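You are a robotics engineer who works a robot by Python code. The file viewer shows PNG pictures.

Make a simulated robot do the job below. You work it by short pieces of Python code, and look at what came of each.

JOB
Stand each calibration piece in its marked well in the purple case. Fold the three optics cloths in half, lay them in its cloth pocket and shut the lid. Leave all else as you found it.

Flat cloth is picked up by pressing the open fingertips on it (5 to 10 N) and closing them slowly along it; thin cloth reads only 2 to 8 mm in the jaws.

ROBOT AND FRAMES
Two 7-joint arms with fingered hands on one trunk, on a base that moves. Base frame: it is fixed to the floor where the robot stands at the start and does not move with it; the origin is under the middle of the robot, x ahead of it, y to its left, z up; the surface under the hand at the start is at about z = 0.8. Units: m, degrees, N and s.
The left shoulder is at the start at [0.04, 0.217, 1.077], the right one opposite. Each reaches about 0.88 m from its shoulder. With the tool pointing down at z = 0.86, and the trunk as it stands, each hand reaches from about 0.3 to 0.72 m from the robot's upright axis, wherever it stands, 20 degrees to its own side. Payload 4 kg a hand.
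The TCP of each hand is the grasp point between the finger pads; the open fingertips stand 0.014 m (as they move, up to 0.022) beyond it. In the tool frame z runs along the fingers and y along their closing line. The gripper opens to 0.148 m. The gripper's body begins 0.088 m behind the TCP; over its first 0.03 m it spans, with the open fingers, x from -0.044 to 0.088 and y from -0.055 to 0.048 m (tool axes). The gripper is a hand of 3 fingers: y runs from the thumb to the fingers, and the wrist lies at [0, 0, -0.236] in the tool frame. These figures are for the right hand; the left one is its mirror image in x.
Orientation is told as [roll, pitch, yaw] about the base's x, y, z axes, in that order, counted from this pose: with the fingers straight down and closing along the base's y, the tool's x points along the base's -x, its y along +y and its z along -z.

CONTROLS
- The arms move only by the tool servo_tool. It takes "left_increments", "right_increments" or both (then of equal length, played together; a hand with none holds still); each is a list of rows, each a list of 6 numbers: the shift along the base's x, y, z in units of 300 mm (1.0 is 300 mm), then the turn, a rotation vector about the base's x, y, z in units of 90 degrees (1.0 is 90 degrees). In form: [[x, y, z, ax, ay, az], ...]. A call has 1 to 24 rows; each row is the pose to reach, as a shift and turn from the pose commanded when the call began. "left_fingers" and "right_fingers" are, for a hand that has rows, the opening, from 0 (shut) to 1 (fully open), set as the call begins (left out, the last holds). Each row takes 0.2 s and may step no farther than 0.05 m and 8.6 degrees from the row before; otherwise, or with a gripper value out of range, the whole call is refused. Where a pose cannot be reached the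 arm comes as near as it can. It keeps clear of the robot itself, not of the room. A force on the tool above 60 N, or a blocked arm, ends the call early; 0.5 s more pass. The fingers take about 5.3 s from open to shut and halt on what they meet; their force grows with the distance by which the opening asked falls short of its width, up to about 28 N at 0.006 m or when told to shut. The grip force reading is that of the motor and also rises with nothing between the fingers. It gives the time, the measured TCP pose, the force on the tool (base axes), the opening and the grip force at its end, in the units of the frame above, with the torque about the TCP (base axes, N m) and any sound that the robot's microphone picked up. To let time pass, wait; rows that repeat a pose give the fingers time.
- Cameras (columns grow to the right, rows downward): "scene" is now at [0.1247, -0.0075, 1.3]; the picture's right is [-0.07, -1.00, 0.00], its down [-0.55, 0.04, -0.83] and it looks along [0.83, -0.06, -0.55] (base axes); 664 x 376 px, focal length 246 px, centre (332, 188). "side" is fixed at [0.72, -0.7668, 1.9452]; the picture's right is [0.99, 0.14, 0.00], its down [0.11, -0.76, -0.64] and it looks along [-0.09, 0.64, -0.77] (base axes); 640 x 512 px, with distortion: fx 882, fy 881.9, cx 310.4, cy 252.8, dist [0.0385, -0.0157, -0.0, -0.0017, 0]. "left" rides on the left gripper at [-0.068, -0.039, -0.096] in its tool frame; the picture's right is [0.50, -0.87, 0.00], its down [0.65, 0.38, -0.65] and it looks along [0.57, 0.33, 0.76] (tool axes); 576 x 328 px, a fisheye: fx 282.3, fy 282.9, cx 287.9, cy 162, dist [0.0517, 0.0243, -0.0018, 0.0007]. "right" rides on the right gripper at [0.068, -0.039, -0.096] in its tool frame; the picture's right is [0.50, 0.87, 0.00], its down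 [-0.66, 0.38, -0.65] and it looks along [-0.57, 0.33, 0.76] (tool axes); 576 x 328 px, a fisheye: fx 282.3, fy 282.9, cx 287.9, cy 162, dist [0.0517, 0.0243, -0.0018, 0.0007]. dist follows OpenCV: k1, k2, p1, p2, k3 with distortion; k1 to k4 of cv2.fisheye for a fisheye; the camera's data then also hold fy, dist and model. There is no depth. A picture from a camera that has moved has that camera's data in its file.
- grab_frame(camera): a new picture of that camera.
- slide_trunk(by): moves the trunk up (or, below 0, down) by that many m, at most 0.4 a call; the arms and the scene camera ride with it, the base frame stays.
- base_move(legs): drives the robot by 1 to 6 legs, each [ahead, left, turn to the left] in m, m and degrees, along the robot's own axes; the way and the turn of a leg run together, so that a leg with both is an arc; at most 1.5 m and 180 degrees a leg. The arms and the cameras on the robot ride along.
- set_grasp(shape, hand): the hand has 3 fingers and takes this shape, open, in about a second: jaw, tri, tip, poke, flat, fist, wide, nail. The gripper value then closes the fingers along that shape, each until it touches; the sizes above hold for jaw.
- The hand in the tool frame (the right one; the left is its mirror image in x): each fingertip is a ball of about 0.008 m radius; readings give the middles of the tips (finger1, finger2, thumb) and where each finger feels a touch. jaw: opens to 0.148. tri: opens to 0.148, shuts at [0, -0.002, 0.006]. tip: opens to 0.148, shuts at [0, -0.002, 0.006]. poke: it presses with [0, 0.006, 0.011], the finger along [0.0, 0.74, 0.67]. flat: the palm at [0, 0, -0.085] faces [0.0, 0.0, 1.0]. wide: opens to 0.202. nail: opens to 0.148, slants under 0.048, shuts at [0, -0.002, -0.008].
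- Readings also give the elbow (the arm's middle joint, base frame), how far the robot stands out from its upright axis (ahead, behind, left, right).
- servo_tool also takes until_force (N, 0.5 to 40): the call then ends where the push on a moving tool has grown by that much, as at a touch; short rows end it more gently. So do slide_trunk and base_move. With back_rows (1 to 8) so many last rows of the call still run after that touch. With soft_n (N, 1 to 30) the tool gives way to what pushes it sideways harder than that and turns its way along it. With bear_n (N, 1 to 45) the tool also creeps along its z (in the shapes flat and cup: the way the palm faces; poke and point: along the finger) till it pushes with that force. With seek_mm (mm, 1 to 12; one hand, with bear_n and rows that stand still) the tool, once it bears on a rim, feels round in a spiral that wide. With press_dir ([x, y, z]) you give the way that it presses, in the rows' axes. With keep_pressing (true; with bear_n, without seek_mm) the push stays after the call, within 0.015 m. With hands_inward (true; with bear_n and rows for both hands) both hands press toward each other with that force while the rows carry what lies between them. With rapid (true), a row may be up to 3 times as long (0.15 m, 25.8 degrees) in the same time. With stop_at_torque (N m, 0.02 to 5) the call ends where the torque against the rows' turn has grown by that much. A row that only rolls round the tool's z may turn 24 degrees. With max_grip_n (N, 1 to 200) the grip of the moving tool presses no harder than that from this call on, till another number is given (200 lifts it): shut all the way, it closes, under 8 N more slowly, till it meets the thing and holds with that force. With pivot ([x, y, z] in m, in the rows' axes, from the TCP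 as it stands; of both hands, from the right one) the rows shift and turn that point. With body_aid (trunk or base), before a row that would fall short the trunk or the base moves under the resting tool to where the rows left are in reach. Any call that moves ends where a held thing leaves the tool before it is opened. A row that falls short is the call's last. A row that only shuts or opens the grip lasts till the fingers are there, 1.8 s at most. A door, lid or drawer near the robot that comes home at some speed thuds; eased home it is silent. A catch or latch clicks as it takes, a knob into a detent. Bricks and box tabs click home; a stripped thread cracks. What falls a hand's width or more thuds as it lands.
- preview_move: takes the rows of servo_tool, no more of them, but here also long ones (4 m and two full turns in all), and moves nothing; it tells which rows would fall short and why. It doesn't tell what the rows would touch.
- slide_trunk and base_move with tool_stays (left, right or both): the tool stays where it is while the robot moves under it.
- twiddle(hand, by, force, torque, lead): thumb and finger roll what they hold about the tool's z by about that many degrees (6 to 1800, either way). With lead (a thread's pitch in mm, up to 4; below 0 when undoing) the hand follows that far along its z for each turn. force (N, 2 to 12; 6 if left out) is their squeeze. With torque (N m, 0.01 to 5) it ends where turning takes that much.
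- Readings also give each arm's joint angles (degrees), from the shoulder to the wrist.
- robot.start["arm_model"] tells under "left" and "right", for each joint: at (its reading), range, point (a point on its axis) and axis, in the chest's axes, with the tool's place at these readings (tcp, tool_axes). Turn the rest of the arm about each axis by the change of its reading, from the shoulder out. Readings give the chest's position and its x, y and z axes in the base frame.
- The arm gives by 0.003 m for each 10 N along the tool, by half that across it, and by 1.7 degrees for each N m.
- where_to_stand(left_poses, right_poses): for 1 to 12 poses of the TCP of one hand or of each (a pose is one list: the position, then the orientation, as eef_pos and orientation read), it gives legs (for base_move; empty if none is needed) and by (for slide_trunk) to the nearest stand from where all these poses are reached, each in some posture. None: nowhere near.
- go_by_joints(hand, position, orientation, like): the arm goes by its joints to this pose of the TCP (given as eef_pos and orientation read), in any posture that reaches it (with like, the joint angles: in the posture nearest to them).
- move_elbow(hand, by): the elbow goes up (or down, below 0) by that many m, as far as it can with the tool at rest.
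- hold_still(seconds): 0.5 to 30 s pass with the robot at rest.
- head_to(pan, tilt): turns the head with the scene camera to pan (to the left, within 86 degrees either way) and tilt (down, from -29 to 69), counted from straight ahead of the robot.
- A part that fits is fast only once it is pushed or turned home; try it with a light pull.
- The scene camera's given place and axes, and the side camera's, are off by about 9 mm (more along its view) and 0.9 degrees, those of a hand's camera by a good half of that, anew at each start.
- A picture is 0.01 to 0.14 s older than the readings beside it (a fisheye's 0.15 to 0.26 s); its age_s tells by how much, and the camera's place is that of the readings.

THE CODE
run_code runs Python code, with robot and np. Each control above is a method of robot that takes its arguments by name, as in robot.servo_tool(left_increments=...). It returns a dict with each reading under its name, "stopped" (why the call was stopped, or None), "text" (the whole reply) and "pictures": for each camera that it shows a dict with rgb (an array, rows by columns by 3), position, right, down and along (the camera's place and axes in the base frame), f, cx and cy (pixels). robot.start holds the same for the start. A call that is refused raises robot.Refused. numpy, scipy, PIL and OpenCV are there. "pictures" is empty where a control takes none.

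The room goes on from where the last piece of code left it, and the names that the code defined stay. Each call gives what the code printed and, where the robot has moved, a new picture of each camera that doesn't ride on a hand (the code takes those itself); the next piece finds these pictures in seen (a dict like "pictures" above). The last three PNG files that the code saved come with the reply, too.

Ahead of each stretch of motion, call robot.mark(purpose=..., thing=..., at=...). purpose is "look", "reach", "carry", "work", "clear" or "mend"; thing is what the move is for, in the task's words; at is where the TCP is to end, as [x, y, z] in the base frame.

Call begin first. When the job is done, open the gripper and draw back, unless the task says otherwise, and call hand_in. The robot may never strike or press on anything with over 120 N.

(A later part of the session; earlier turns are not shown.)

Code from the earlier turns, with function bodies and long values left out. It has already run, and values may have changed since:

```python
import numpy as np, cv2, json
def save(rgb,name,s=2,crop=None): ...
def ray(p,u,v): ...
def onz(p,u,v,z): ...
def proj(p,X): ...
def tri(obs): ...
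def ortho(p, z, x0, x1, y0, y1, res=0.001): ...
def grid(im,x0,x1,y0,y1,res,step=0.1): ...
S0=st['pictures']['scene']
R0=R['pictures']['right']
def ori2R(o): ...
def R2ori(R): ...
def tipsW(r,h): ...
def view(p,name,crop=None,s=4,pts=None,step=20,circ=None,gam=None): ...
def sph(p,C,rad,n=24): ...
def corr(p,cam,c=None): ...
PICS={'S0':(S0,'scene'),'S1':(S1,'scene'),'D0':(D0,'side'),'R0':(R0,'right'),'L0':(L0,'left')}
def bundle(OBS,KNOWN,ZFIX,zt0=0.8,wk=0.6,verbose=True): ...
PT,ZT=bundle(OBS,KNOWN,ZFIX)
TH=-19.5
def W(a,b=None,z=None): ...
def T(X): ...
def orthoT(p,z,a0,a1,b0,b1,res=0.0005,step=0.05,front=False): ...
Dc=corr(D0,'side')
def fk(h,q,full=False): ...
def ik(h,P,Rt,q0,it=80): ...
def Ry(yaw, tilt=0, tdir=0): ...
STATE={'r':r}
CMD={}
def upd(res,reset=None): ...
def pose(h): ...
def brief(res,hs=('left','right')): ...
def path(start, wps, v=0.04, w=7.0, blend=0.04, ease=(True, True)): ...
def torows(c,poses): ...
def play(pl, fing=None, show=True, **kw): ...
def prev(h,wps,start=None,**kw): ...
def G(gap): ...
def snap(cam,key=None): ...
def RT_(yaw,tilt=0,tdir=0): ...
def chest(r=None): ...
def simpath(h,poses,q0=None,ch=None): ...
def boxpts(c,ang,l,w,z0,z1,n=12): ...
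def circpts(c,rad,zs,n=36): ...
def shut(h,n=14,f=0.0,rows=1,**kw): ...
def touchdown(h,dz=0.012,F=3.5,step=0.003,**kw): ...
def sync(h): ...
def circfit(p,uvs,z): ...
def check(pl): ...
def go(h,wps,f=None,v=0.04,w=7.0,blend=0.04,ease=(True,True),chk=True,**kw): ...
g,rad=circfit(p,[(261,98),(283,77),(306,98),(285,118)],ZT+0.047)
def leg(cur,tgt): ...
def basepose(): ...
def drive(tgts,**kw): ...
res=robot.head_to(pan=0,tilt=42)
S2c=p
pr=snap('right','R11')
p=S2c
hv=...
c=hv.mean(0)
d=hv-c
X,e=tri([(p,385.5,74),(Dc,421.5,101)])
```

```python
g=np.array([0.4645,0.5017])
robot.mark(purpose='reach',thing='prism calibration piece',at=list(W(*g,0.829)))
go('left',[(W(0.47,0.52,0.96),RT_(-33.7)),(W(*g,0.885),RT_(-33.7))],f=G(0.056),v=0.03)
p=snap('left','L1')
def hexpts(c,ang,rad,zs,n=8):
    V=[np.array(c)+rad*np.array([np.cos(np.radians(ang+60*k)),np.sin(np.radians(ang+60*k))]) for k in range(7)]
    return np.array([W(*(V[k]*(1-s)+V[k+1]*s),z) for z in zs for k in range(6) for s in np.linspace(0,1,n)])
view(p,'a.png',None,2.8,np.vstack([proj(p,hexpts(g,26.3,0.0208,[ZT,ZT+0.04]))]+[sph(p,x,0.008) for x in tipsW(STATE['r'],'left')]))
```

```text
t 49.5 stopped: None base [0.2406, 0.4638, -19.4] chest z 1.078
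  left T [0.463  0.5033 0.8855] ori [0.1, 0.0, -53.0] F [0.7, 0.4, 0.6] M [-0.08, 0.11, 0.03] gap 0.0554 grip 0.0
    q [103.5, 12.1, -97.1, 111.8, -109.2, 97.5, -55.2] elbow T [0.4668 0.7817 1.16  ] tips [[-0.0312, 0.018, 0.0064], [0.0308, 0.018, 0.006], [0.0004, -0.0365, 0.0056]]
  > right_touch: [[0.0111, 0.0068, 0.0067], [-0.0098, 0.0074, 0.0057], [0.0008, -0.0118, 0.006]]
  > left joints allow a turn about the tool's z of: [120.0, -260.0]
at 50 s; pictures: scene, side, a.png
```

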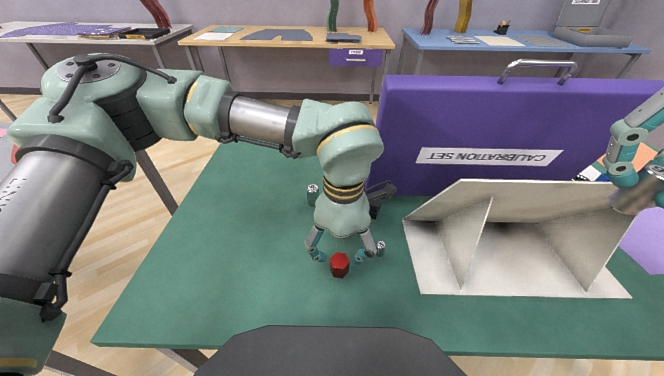

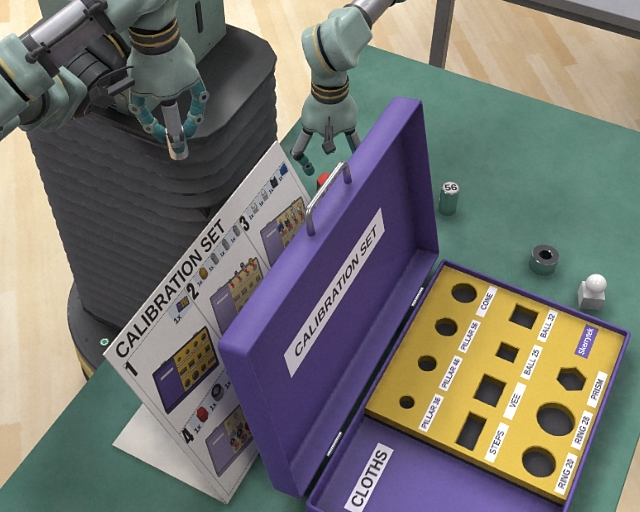

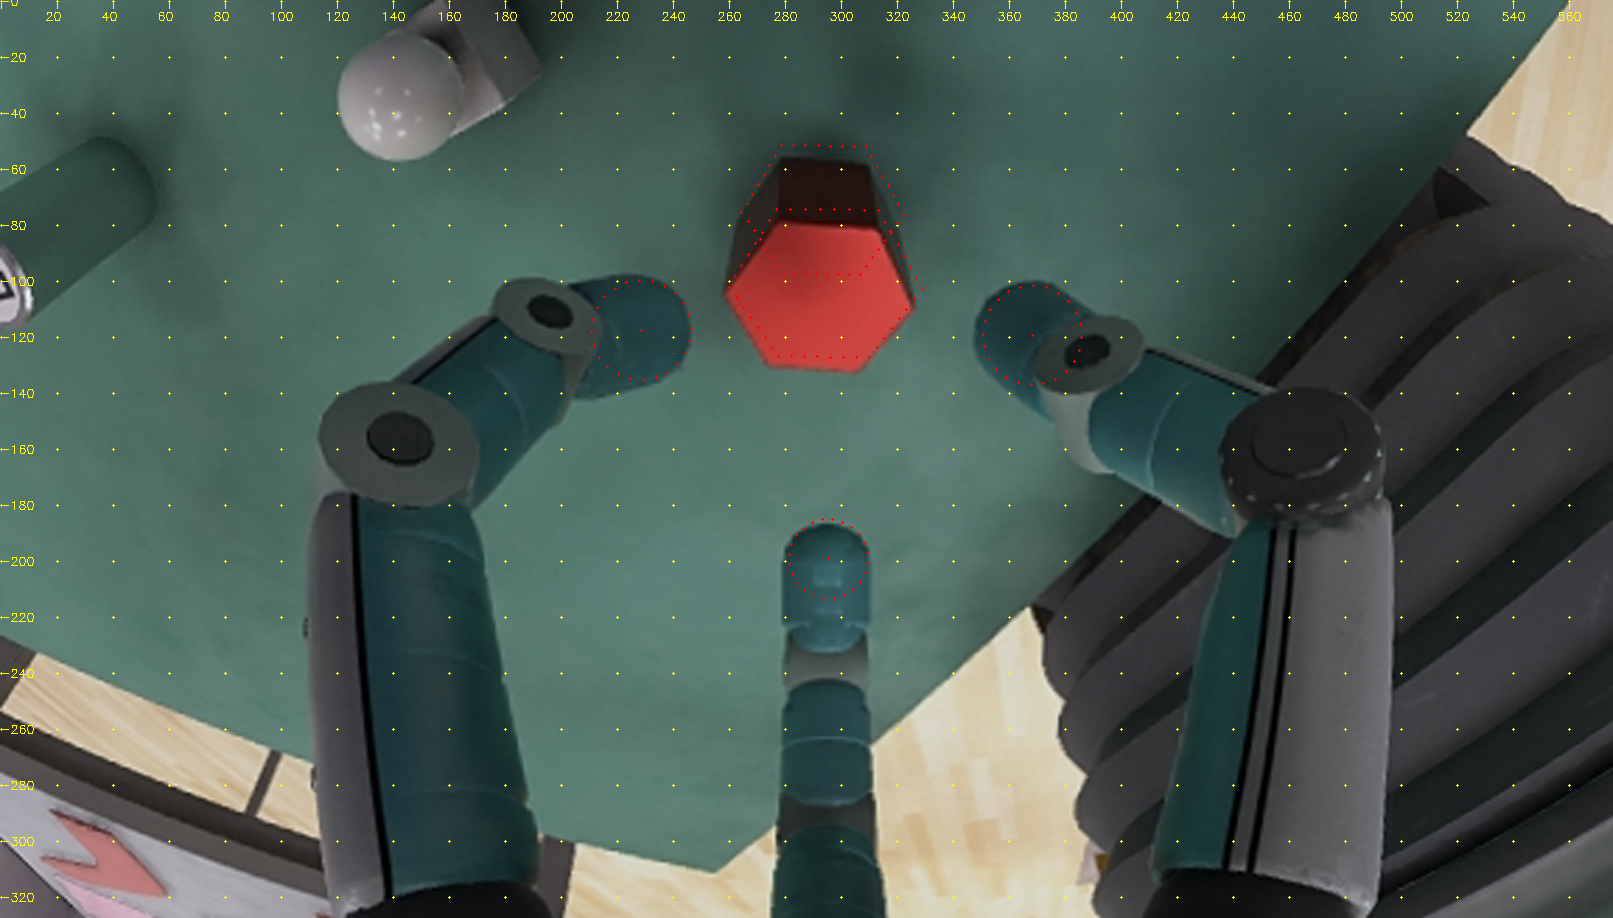

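```python
uv=[(277.5,79),(313,81.5),(326.5,109.5),(306.5,133),(274,130.5),(258,105)]
hv=np.array([T(onz(p,u,v,ZT+0.04)) for u,v in uv])[:,:2]
c=hv.mean(0); d=hv-c; an=np.degrees(np.arctan2(d[:,1],d[:,0]))%60; print('prism',c,np.linalg.norm(d,axis=1),an)
g=(g+c)/2; yaw=an.mean()-60
go('left',[(W(*g,0.829),RT_(yaw))],v=0.025,show=False)
shut('left',14,rows=2)
p=snap('left','L2')
view(p,'a.png',None,2.8,np.vstack([proj(p,hexpts(g,yaw,0.0208,[ZT,ZT+0.04]))]+[sph(p,x,0.008) for x in tipsW(STATE['r'],'left')]))
```

```text
prism [0.4639 0.5054] [0.0207 0.0207 0.0208 0.0212 0.0208 0.021 ] [21.8792 22.7591 22.8419 22.3875 22.1193 22.0925]
t 53.1 stopped: None base [0.2406, 0.4638, -19.4] chest z 1.0779
  left T [0.4641 0.5036 0.8288] ori [-0.2, 0.1, -57.5] F [0.6, 0.1, 0.5] M [-0.05, 0.11, 0.04] gap 0.0317 grip 9.5
    q [98.1, 11.6, -101.7, 112.0, -114.0, 92.7, -56.6] elbow T [0.4742 0.779  1.124 ] tips [[-0.0207, 0.0129, 0.006], [0.0204, 0.0104, 0.0062], [-0.0001, -0.0233, 0.0055]]
  > left_mean force: [0.25, 0.0, 0.77]
  > left_touch: [[-0.017, 0.0105, 0.0058], [0.0152, 0.0094, 0.0061], [-0.0003, -0.0175, 0.0056]]
  > right_mean force: [0.45, 0.26, -1.62]
  > right_touch: [[0.0126, 0.0064, 0.0069], [-0.0102, 0.0069, 0.0064], [0.0011, -0.0123, 0.0041]]
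  > left joints allow a turn about the tool's z of: [120.0, -260.0]
at 53 s; pictures: scene, side, a.png
```

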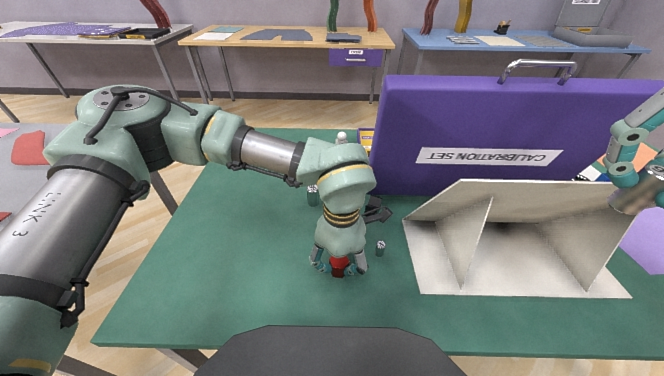

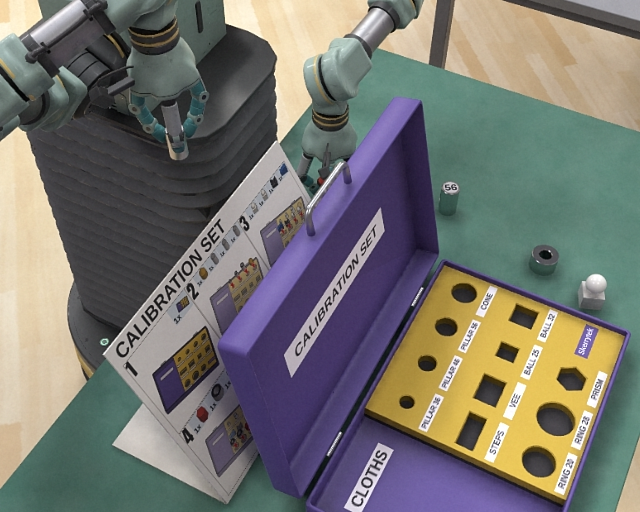

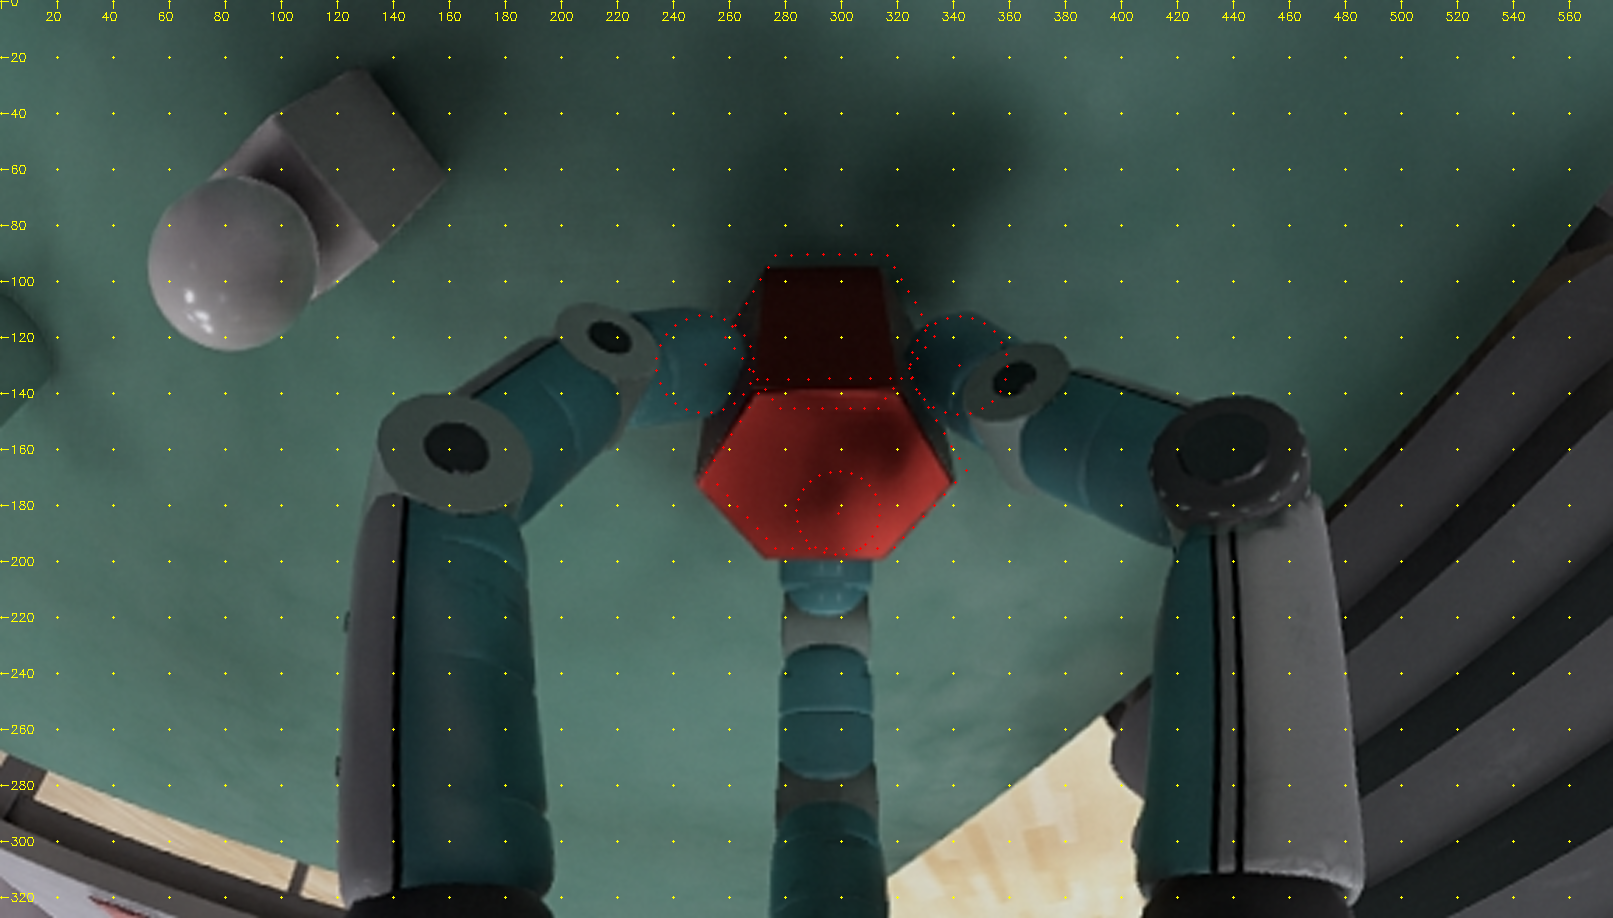

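```python
def setdown(h,thing,gap,up=0.06,dz=0.012):
    res=touchdown(h,dz)
    if not res['stopped']: raise RuntimeError('no touch')
    robot.mark(purpose='clear',thing=thing,at=list(pose(h)[0]+[0,0,up]))
    play({h:[CMD[h]]},{h:G(gap)},show=False)
s=(0.722,0.745)
robot.mark(purpose='carry',thing='prism calibration piece',at=list(W(*s,0.829)))
go('left',[(W(*g,0.88),RT_(yaw)),(W(0.56,0.64,0.88),RT_(-34)),(W(*s,0.875),RT_(-30)),(W(*s,0.836),RT_(-30))],blend=0.035,show=False)
setdown('left','prism calibration piece',0.05)
STG={'prism':T(pose('left')[0]),'steps':np.array([0.7485,-0.2857]),'ring28':np.array([0.7539,-0.2044])}
p=snap('left','L3')
s=T(pose('left')[0])[:2]
g=np.array([0.560,0.4955])
robot.mark(purpose='reach',thing='ball 25 calibration piece',at=list(W(*g,0.843)))
go('left',[(W(*s,0.895),RT_(-30)),(W(0.58,0.60,0.905),RT_(-55)),(W(*g,0.895),RT_(-69))],f=G(0.046),blend=0.03)
p=snap('left','L4')
view(p,'a.png',None,2.8,np.vstack([proj(p,boxpts(g,51,0.026,0.026,ZT,ZT+0.026)),sph(p,W(*g,0.8384),0.0125)]+[sph(p,x,0.008) for x in tipsW(STATE['r'],'left')]),gam=0.7)
```

```text
t 58.6 stopped: stopped in row 4 (left hand): the force on the tool changed by as much as was asked; the commanded pose now lies on the row's line, as far along as the tool got base [0.2406, 0.4638, -19.4] chest z 1.0779
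  left T [0.7212 0.7453 0.8284] ori [0.2, 0.1, -49.4] F [0.9, -0.2, -0.4] M [-0.01, 0.15, 0.05] gap 0.032 grip 14.7
    q [97.1, 22.4, -111.5, 53.1, -102.0, 94.6, -120.5] elbow T [0.4602 0.8483 1.111 ] tips [[-0.0211, 0.014, 0.0052], [0.0187, 0.0122, 0.0049], [0.0001, -0.0222, 0.0041]]
  > left_touch: [[-0.0167, 0.0116, 0.0057], [0.0149, 0.0101, 0.0059], [0.0004, -0.018, 0.0057]]
  > right_touch: [[0.012, 0.0066, 0.0058], [-0.0097, 0.0073, 0.0063], [0.0007, -0.0133, 0.0066]]
  > left joints allow a turn about the tool's z of: [50.0, -300.0]
  > stopped in row 4 (left hand): the force on the tool changed by as much as was asked; the commanded pose now lies on the row's line, as far along as the tool got
t 63.0 stopped: None base [0.2406, 0.4638, -19.4] chest z 1.0779
  left T [0.5591 0.4955 0.8949] ori [-0.1, -0.3, -88.4] F [-0.1, 0.4, 0.3] M [-0.09, 0.0, 0.02] gap 0.0451 grip 0.1
    q [106.6, 8.6, -103.8, 89.4, -101.7, 94.4, -110.1] elbow T [0.465  0.7598 1.176 ] tips [[-0.0273, 0.0153, 0.005], [0.0273, 0.0154, 0.0063], [0.0002, -0.031, 0.0064]]
  > right_touch: [[0.0122, 0.0072, 0.006], [-0.0099, 0.0064, 0.0063], [0.0011, -0.0134, 0.0064]]
  > left joints allow a turn about the tool's z of: [60.0, -310.0]
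at 63 s; pictures: scene, side, a.png
```

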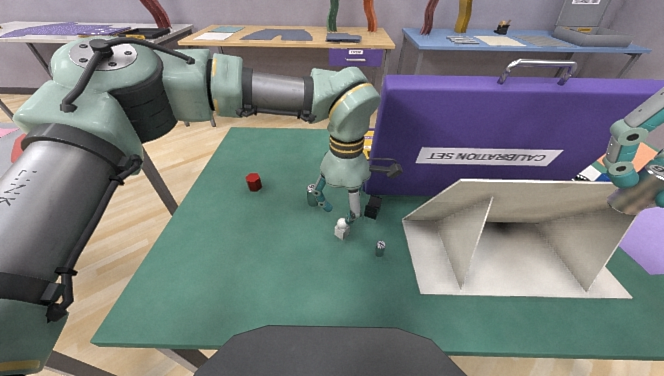

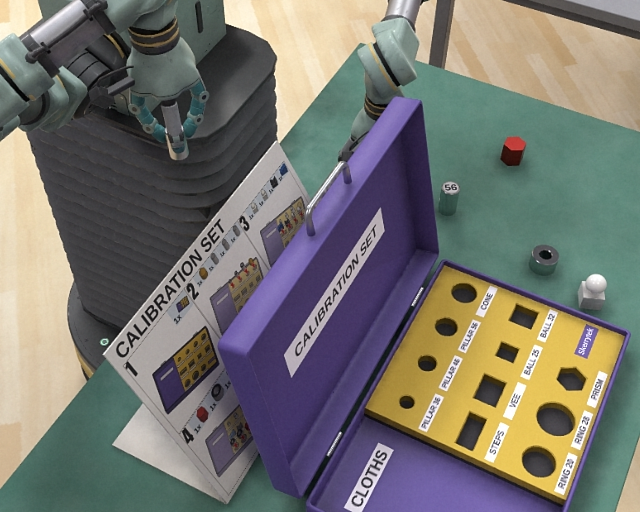

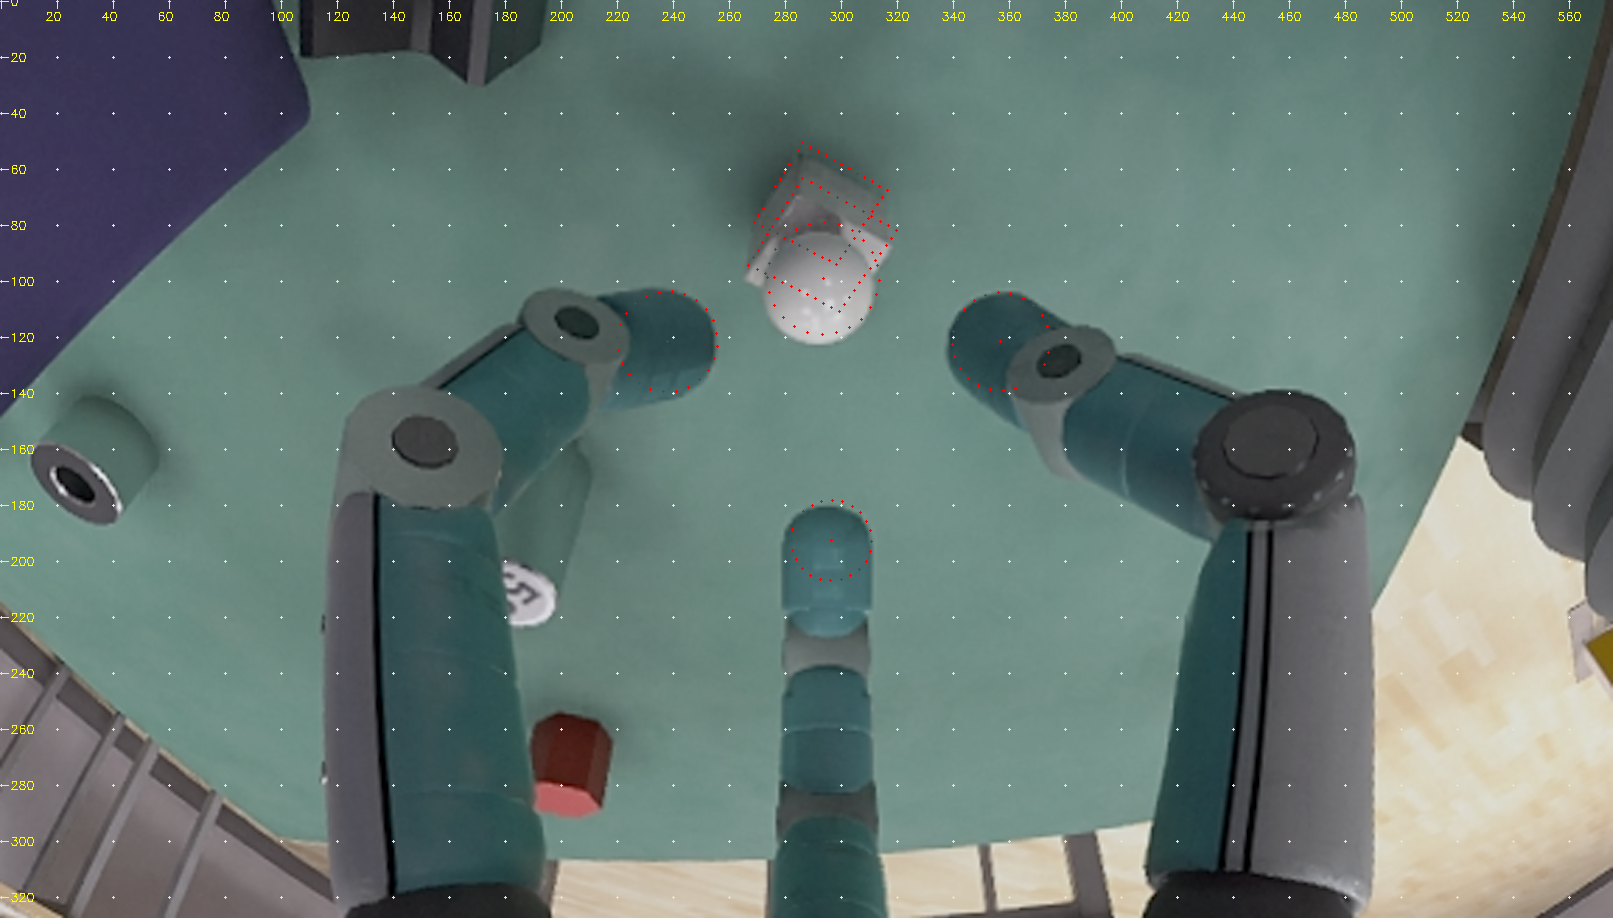

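```python
ps=snap('scene','S3'); pd=snap('side','D1')
def armpts(h,r=None):
    r=r or STATE['r']; c,A=chest(r); P,Rt,pts,axs=fk(h,r[h+'_joint angles'],True); return c+pts@A.T,axs@A.T
pts,axs=armpts('left'); print(T(pts),T(axs))
wc=pts[5]
def ring(C,ax,rad,n=24):
    e1=np.cross(ax,[0.3,0.5,0.81]); e1/=np.linalg.norm(e1); e2=np.cross(ax,e1); t=np.linspace(0,2*np.pi,n,endpoint=False)
    return C+rad*(np.outer(np.cos(t),e1)+np.outer(np.sin(t),e2))
M=np.vstack([wc+np.outer(np.linspace(-0.06,0.06,13),axs[5]),wc-np.outer(np.linspace(0,0.15,16),axs[4])])
view(ps,'a.png',(260,40,440,240),6,np.vstack([proj(ps,M),sph(ps,wc,0.06,60)]))
view(pd,'b.png',(320,0,480,180),6,np.vstack([proj(pd,M),sph(pd,wc,0.06,60)]))
```

```text
[[0.1132 0.6621 1.0789]
 [0.1131 0.7323 1.079 ]
 [0.2169 0.7487 1.11  ]
 [0.4654 0.7584 1.1766]
 [0.5132 0.6781 1.1687]
 [0.5545 0.4971 1.1337]
 [0.5548 0.4967 1.0787]] [[ 0.0015 -1.     -0.0015]
 [-0.2856 -0.0018  0.9584]
 [-0.9473 -0.1506 -0.2826]
 [ 0.2428  0.2375 -0.9406]
 [-0.2186  0.958   0.1855]
 [ 0.6494  0.5737  0.4992]
 [-0.0042  0.0066  1.    ]]
at 63 s; pictures: a.png, b.png
```

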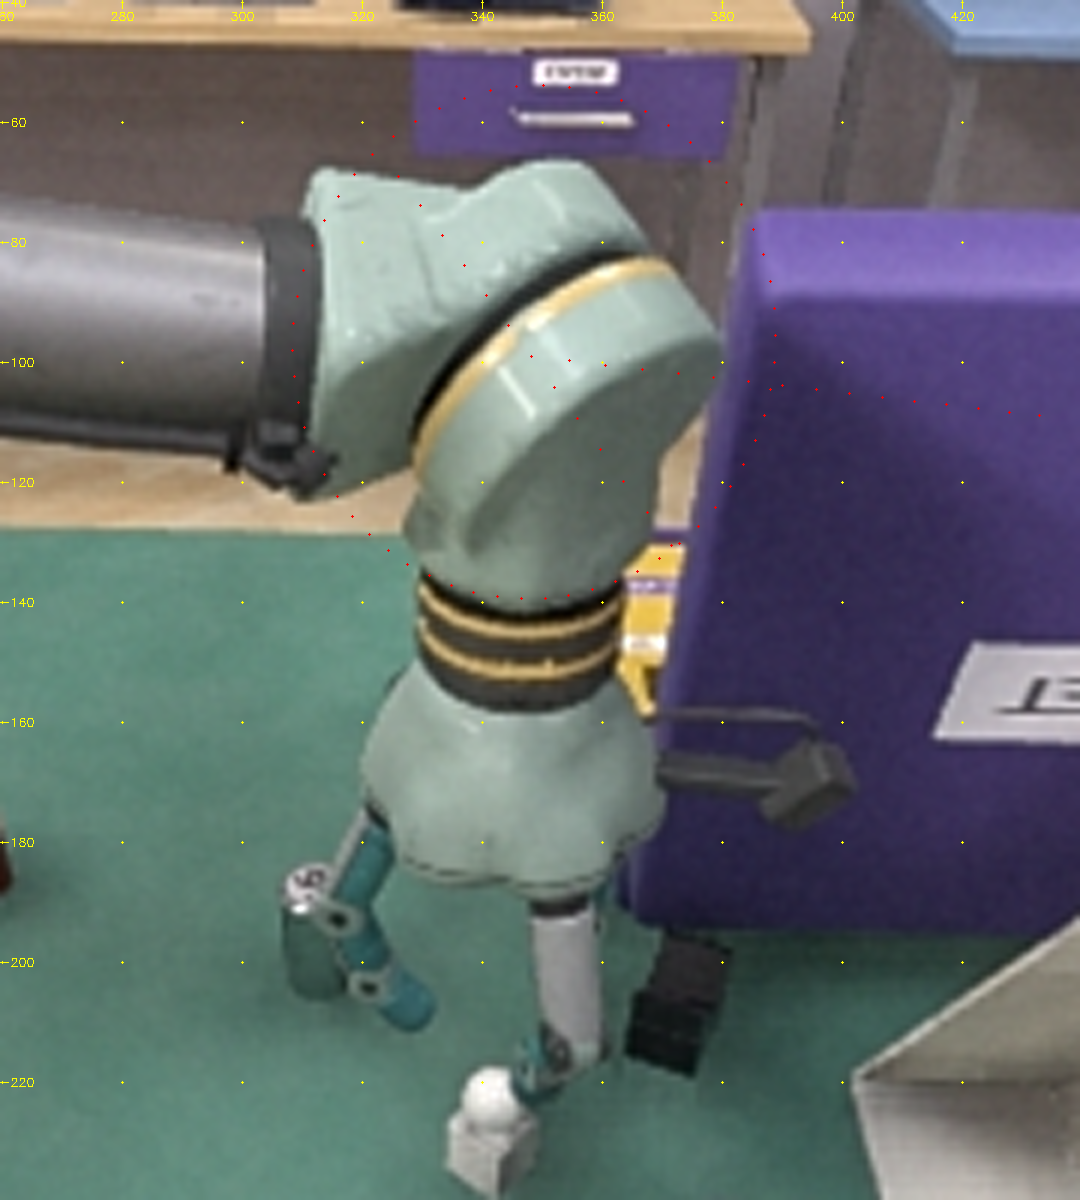

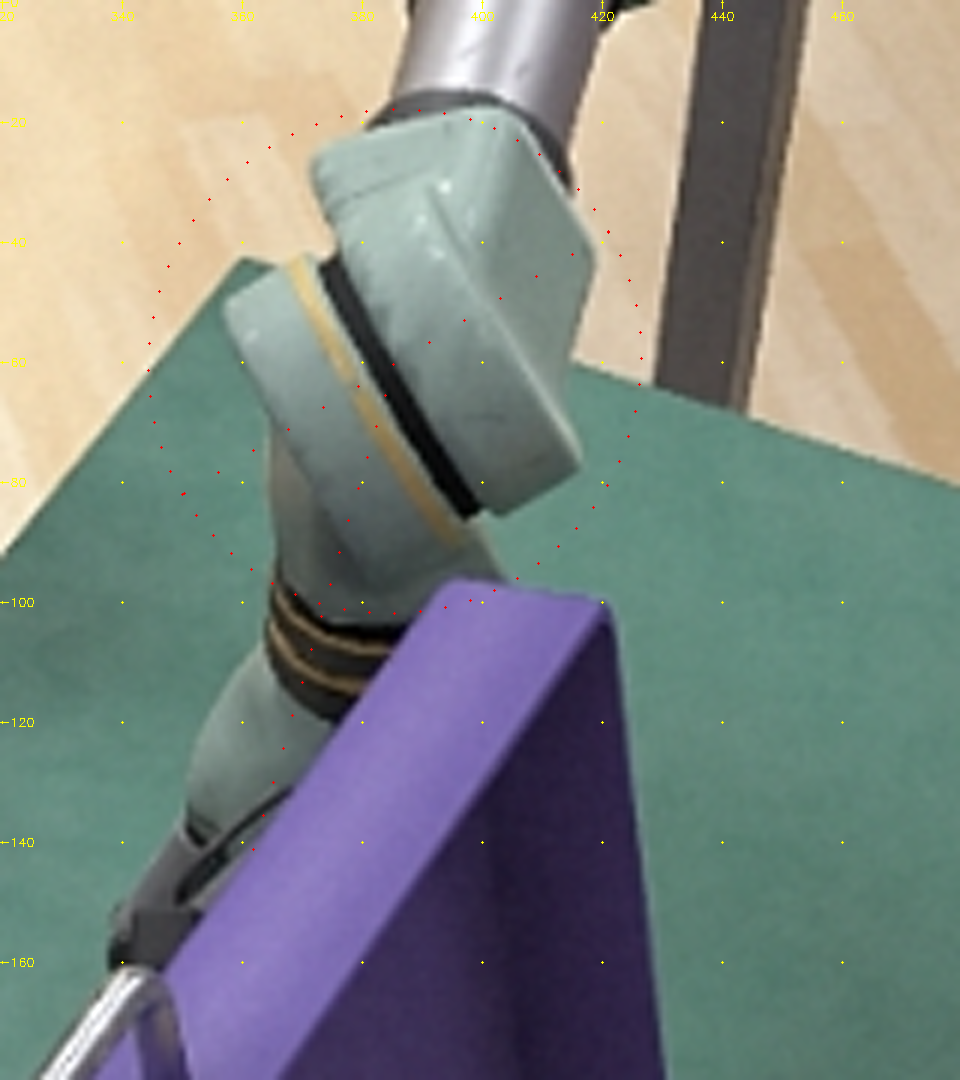

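```python
g=np.array([0.560,0.496])
go('left',[(W(*g,0.8435),RT_(-69))],v=0.025,show=False)
shut('left',12,rows=2)
p=snap('left','L5')
view(p,'a.png',None,2.8,np.vstack([proj(p,boxpts(g,51,0.026,0.026,ZT,ZT+0.026)),sph(p,W(*g,0.8384),0.0125)]+[sph(p,x,0.008) for x in tipsW(STATE['r'],'left')]),gam=0.7)
```

```text
t 66.5 stopped: None base [0.2406, 0.4638, -19.4] chest z 1.0779
  left T [0.5607 0.4956 0.8433] ori [0.0, 0.2, -88.4] F [0.3, 0.7, 0.3] M [-0.07, 0.0, 0.03] gap 0.0189 grip 11.5
    q [101.6, 7.9, -106.3, 89.4, -104.9, 90.4, -107.2] elbow T [0.473  0.7552 1.144 ] tips [[-0.0144, 0.0082, 0.0049], [0.0166, 0.0074, 0.0069], [0.0009, -0.0173, 0.0052]]
  > left_mean force: [0.28, 0.59, 0.27]
  > left_touch: [[-0.01, 0.0061, 0.0057], [0.0158, 0.0039, 0.0142], [0.0018, -0.0151, 0.008]]
  > right_mean force: [0.06, 0.75, -1.69]
  > right_touch: [[0.0123, 0.0069, 0.0064], [-0.0102, 0.0067, 0.0046], [0.0004, -0.0123, 0.0048]]
  > left joints allow a turn about the tool's z of: [60.0, -310.0]
at 66 s; pictures: scene, side, a.png
```

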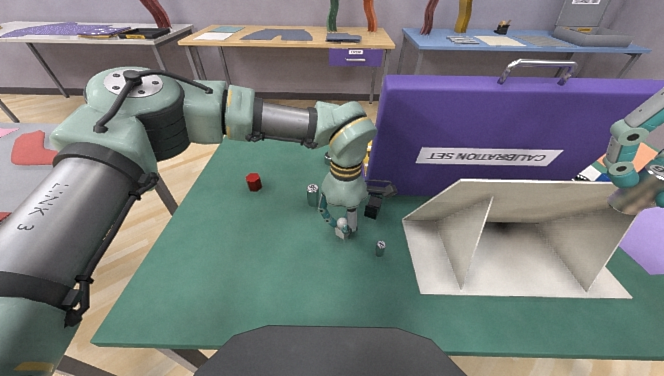

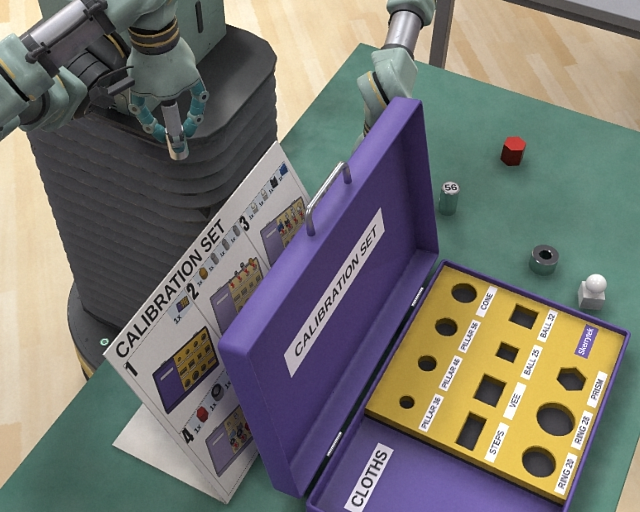

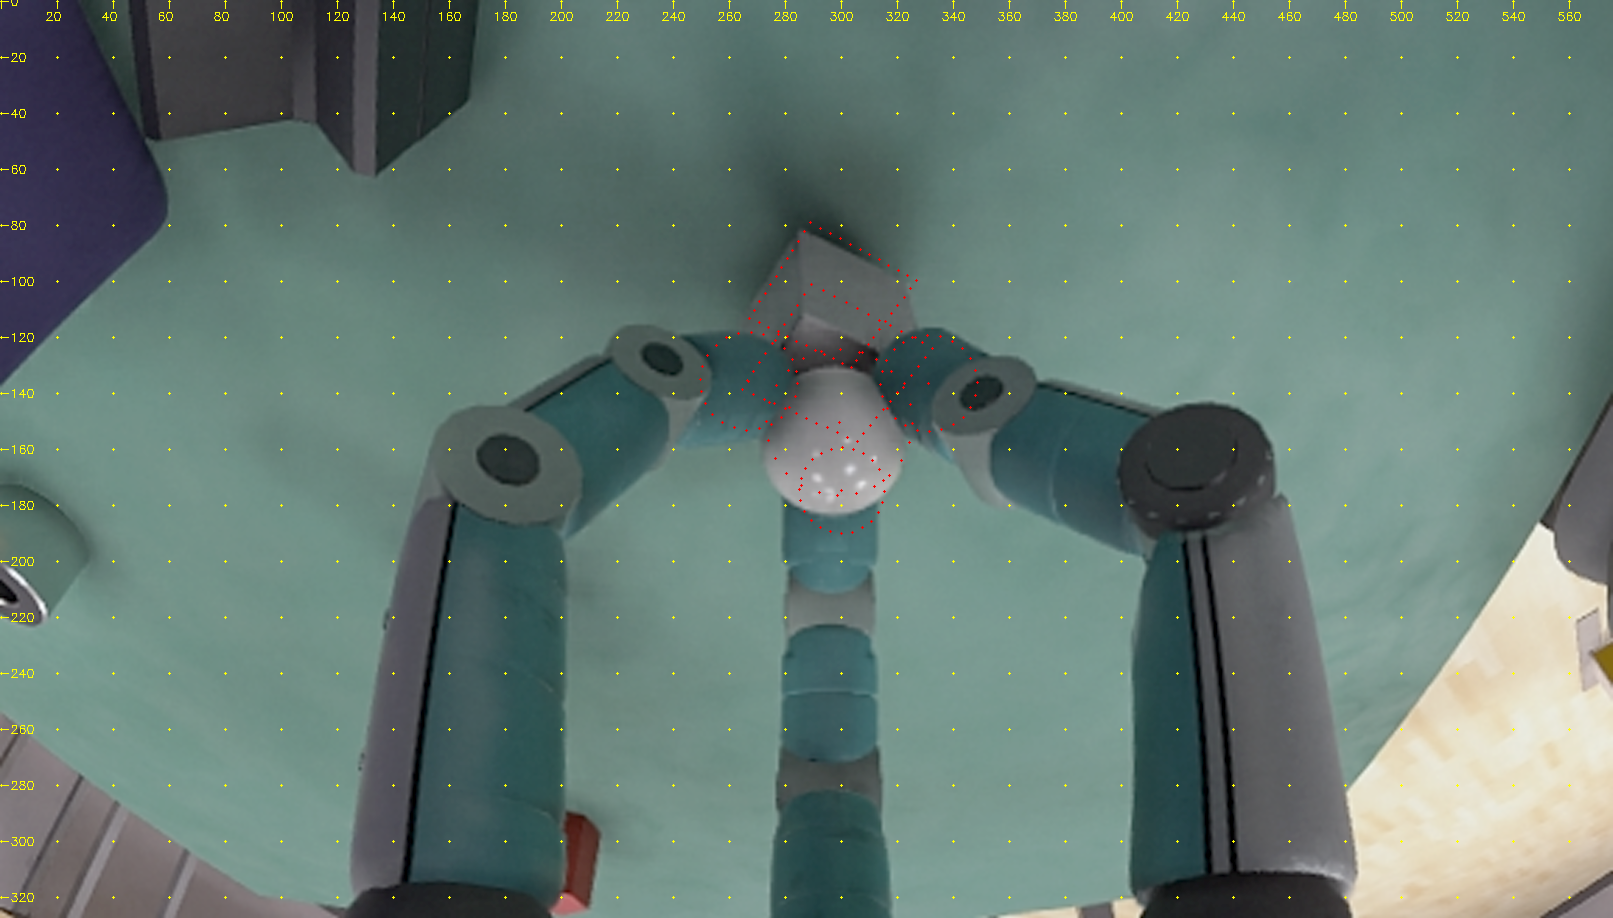

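```python
s=(0.728,0.655)
robot.mark(purpose='carry',thing='ball 25 calibration piece',at=list(W(*s,0.843)))
go('left',[(W(*g,0.885),RT_(-69)),(W(0.58,0.63,0.89),RT_(-48)),(W(0.70,0.655,0.885),RT_(-30)),(W(*s,0.851),RT_(-30))],blend=0.03)
p=snap('left','L6')
view(p,'a.png',(180,40,420,240),5,gam=0.7); view(PICS['L5'][0],'b.png',(180,40,420,240),5,gam=0.7)
```

```text
t 69.2 stopped: None base [0.2406, 0.4638, -19.4] chest z 1.0779
  left T [0.728  0.6557 0.8513] ori [-0.1, 0.0, -49.9] F [0.1, 0.6, -0.8] M [-0.11, 0.0, 0.03] gap 0.0189 grip 12.2
    q [98.5, 11.5, -111.8, 46.6, -99.7, 97.6, -118.1] elbow T [0.4738 0.7799 1.121 ] tips [[-0.0144, 0.0082, 0.0049], [0.0147, 0.0078, 0.0071], [0.0009, -0.0173, 0.0052]]
  > left_touch: [[-0.01, 0.0062, 0.0057], [0.0155, 0.0034, 0.0149], [0.002, -0.0148, 0.0083]]
  > right_touch: [[0.0119, 0.007, 0.0063], [-0.0104, 0.0074, 0.0053], [0.0012, -0.012, 0.0042]]
  > left joints allow a turn about the tool's z of: [50.0, -300.0]
at 69 s; pictures: scene, side, a.png, b.png
```

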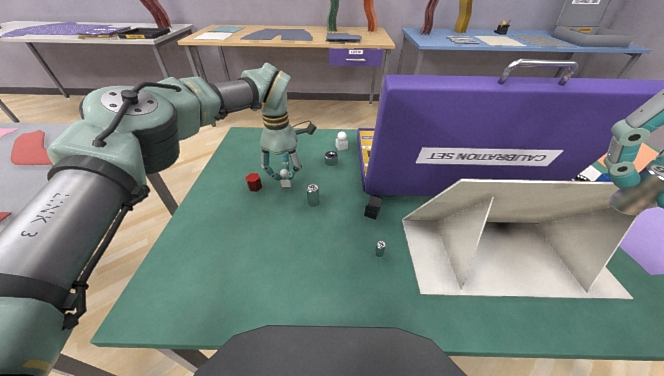

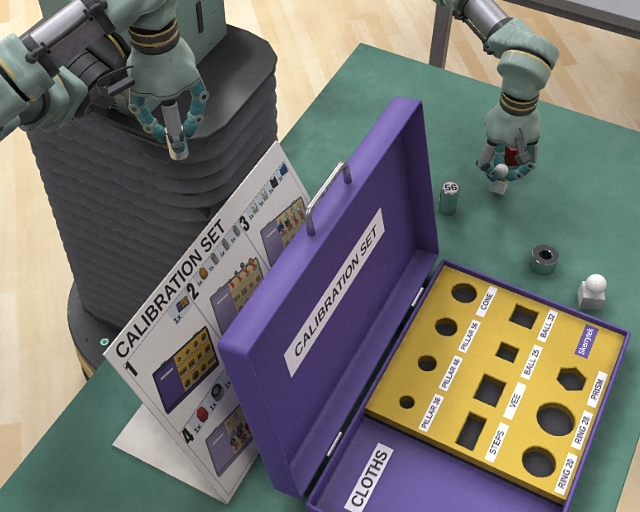

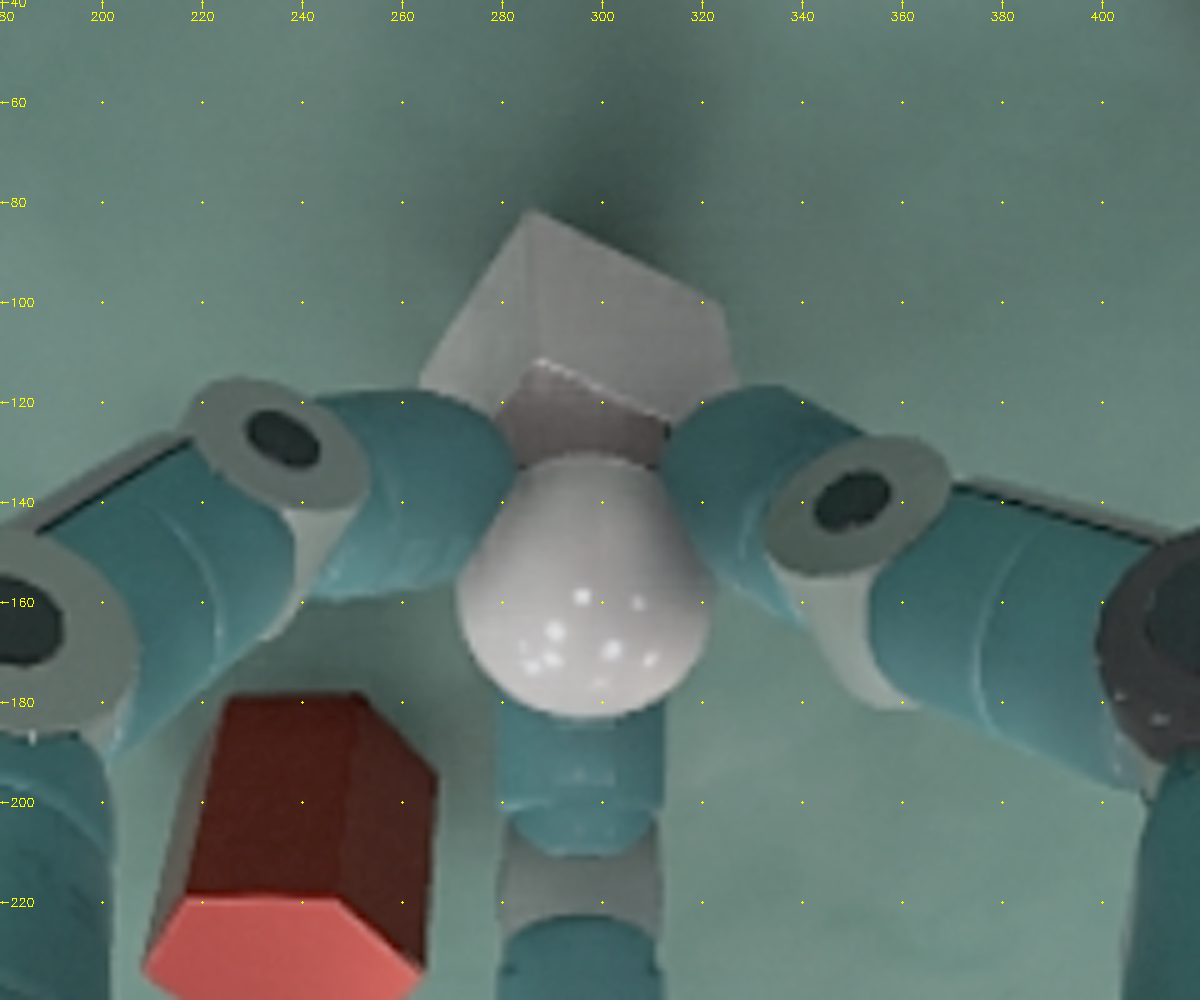

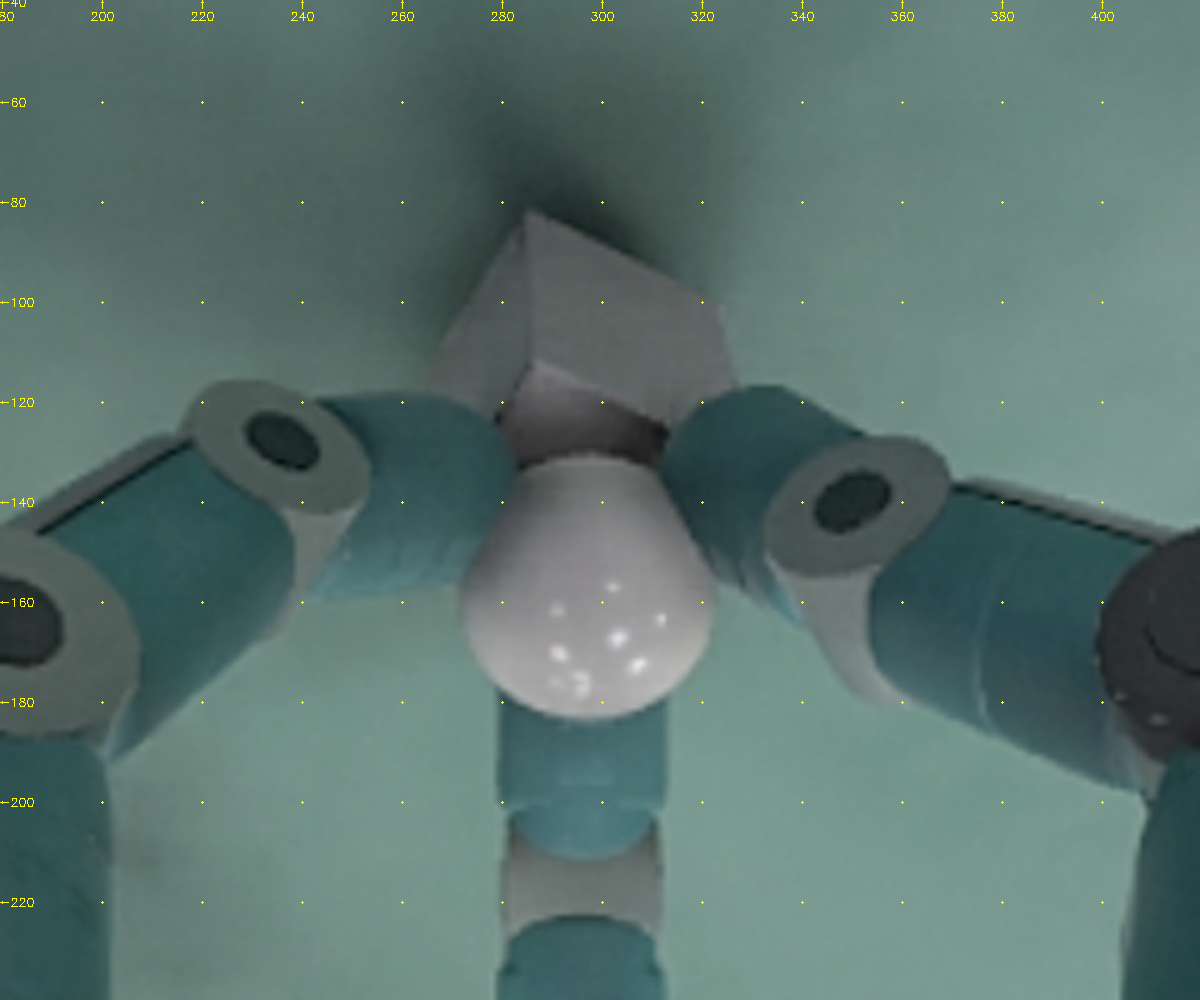

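```python
setdown('left','ball 25 calibration piece',0.042)
STG['ball25']=T(pose('left')[0])
p=snap('left','L7')
view(PICS['L5'][0],'a.png',(0,0,220,110),7,gam=0.5,step=10)
view(PICS['L4'][0],'b.png',(60,0,280,110),7,gam=0.5,step=10)
view(p,'c.png',None,2.8,gam=0.7)
```

```text
t 70.7 stopped: stopped in row 4 (left hand): the force on the tool changed by as much as was asked; the commanded pose now lies on the row's line, as far along as the tool got base [0.2407, 0.4637, -19.4] chest z 1.0779
  left T [0.7287 0.6552 0.843 ] ori [-0.1, 0.1, -49.9] F [0.4, 0.6, -0.2] M [-0.13, 0.07, 0.04] gap 0.0189 grip 12.1
    q [97.7, 11.3, -111.7, 46.3, -99.8, 96.8, -117.9] elbow T [0.4755 0.7784 1.116 ] tips [[-0.0149, 0.008, 0.0059], [0.0153, 0.0097, 0.0066], [0.0009, -0.0173, 0.0052]]
  > left_touch: [[-0.0105, 0.0046, 0.0064], [0.0162, 0.0038, 0.0151], [0.0007, -0.0152, 0.0078]]
  > right_touch: [[0.0122, 0.0077, 0.0061], [-0.01, 0.0063, 0.0057], [0.0024, -0.0134, 0.0051]]
  > left joints allow a turn about the tool's z of: [50.0, -290.0]
  > stopped in row 4 (left hand): the force on the tool changed by as much as was asked; the commanded pose now lies on the row's line, as far along as the tool got
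at 72 s; pictures: scene, side, a.png, b.png, c.png
```

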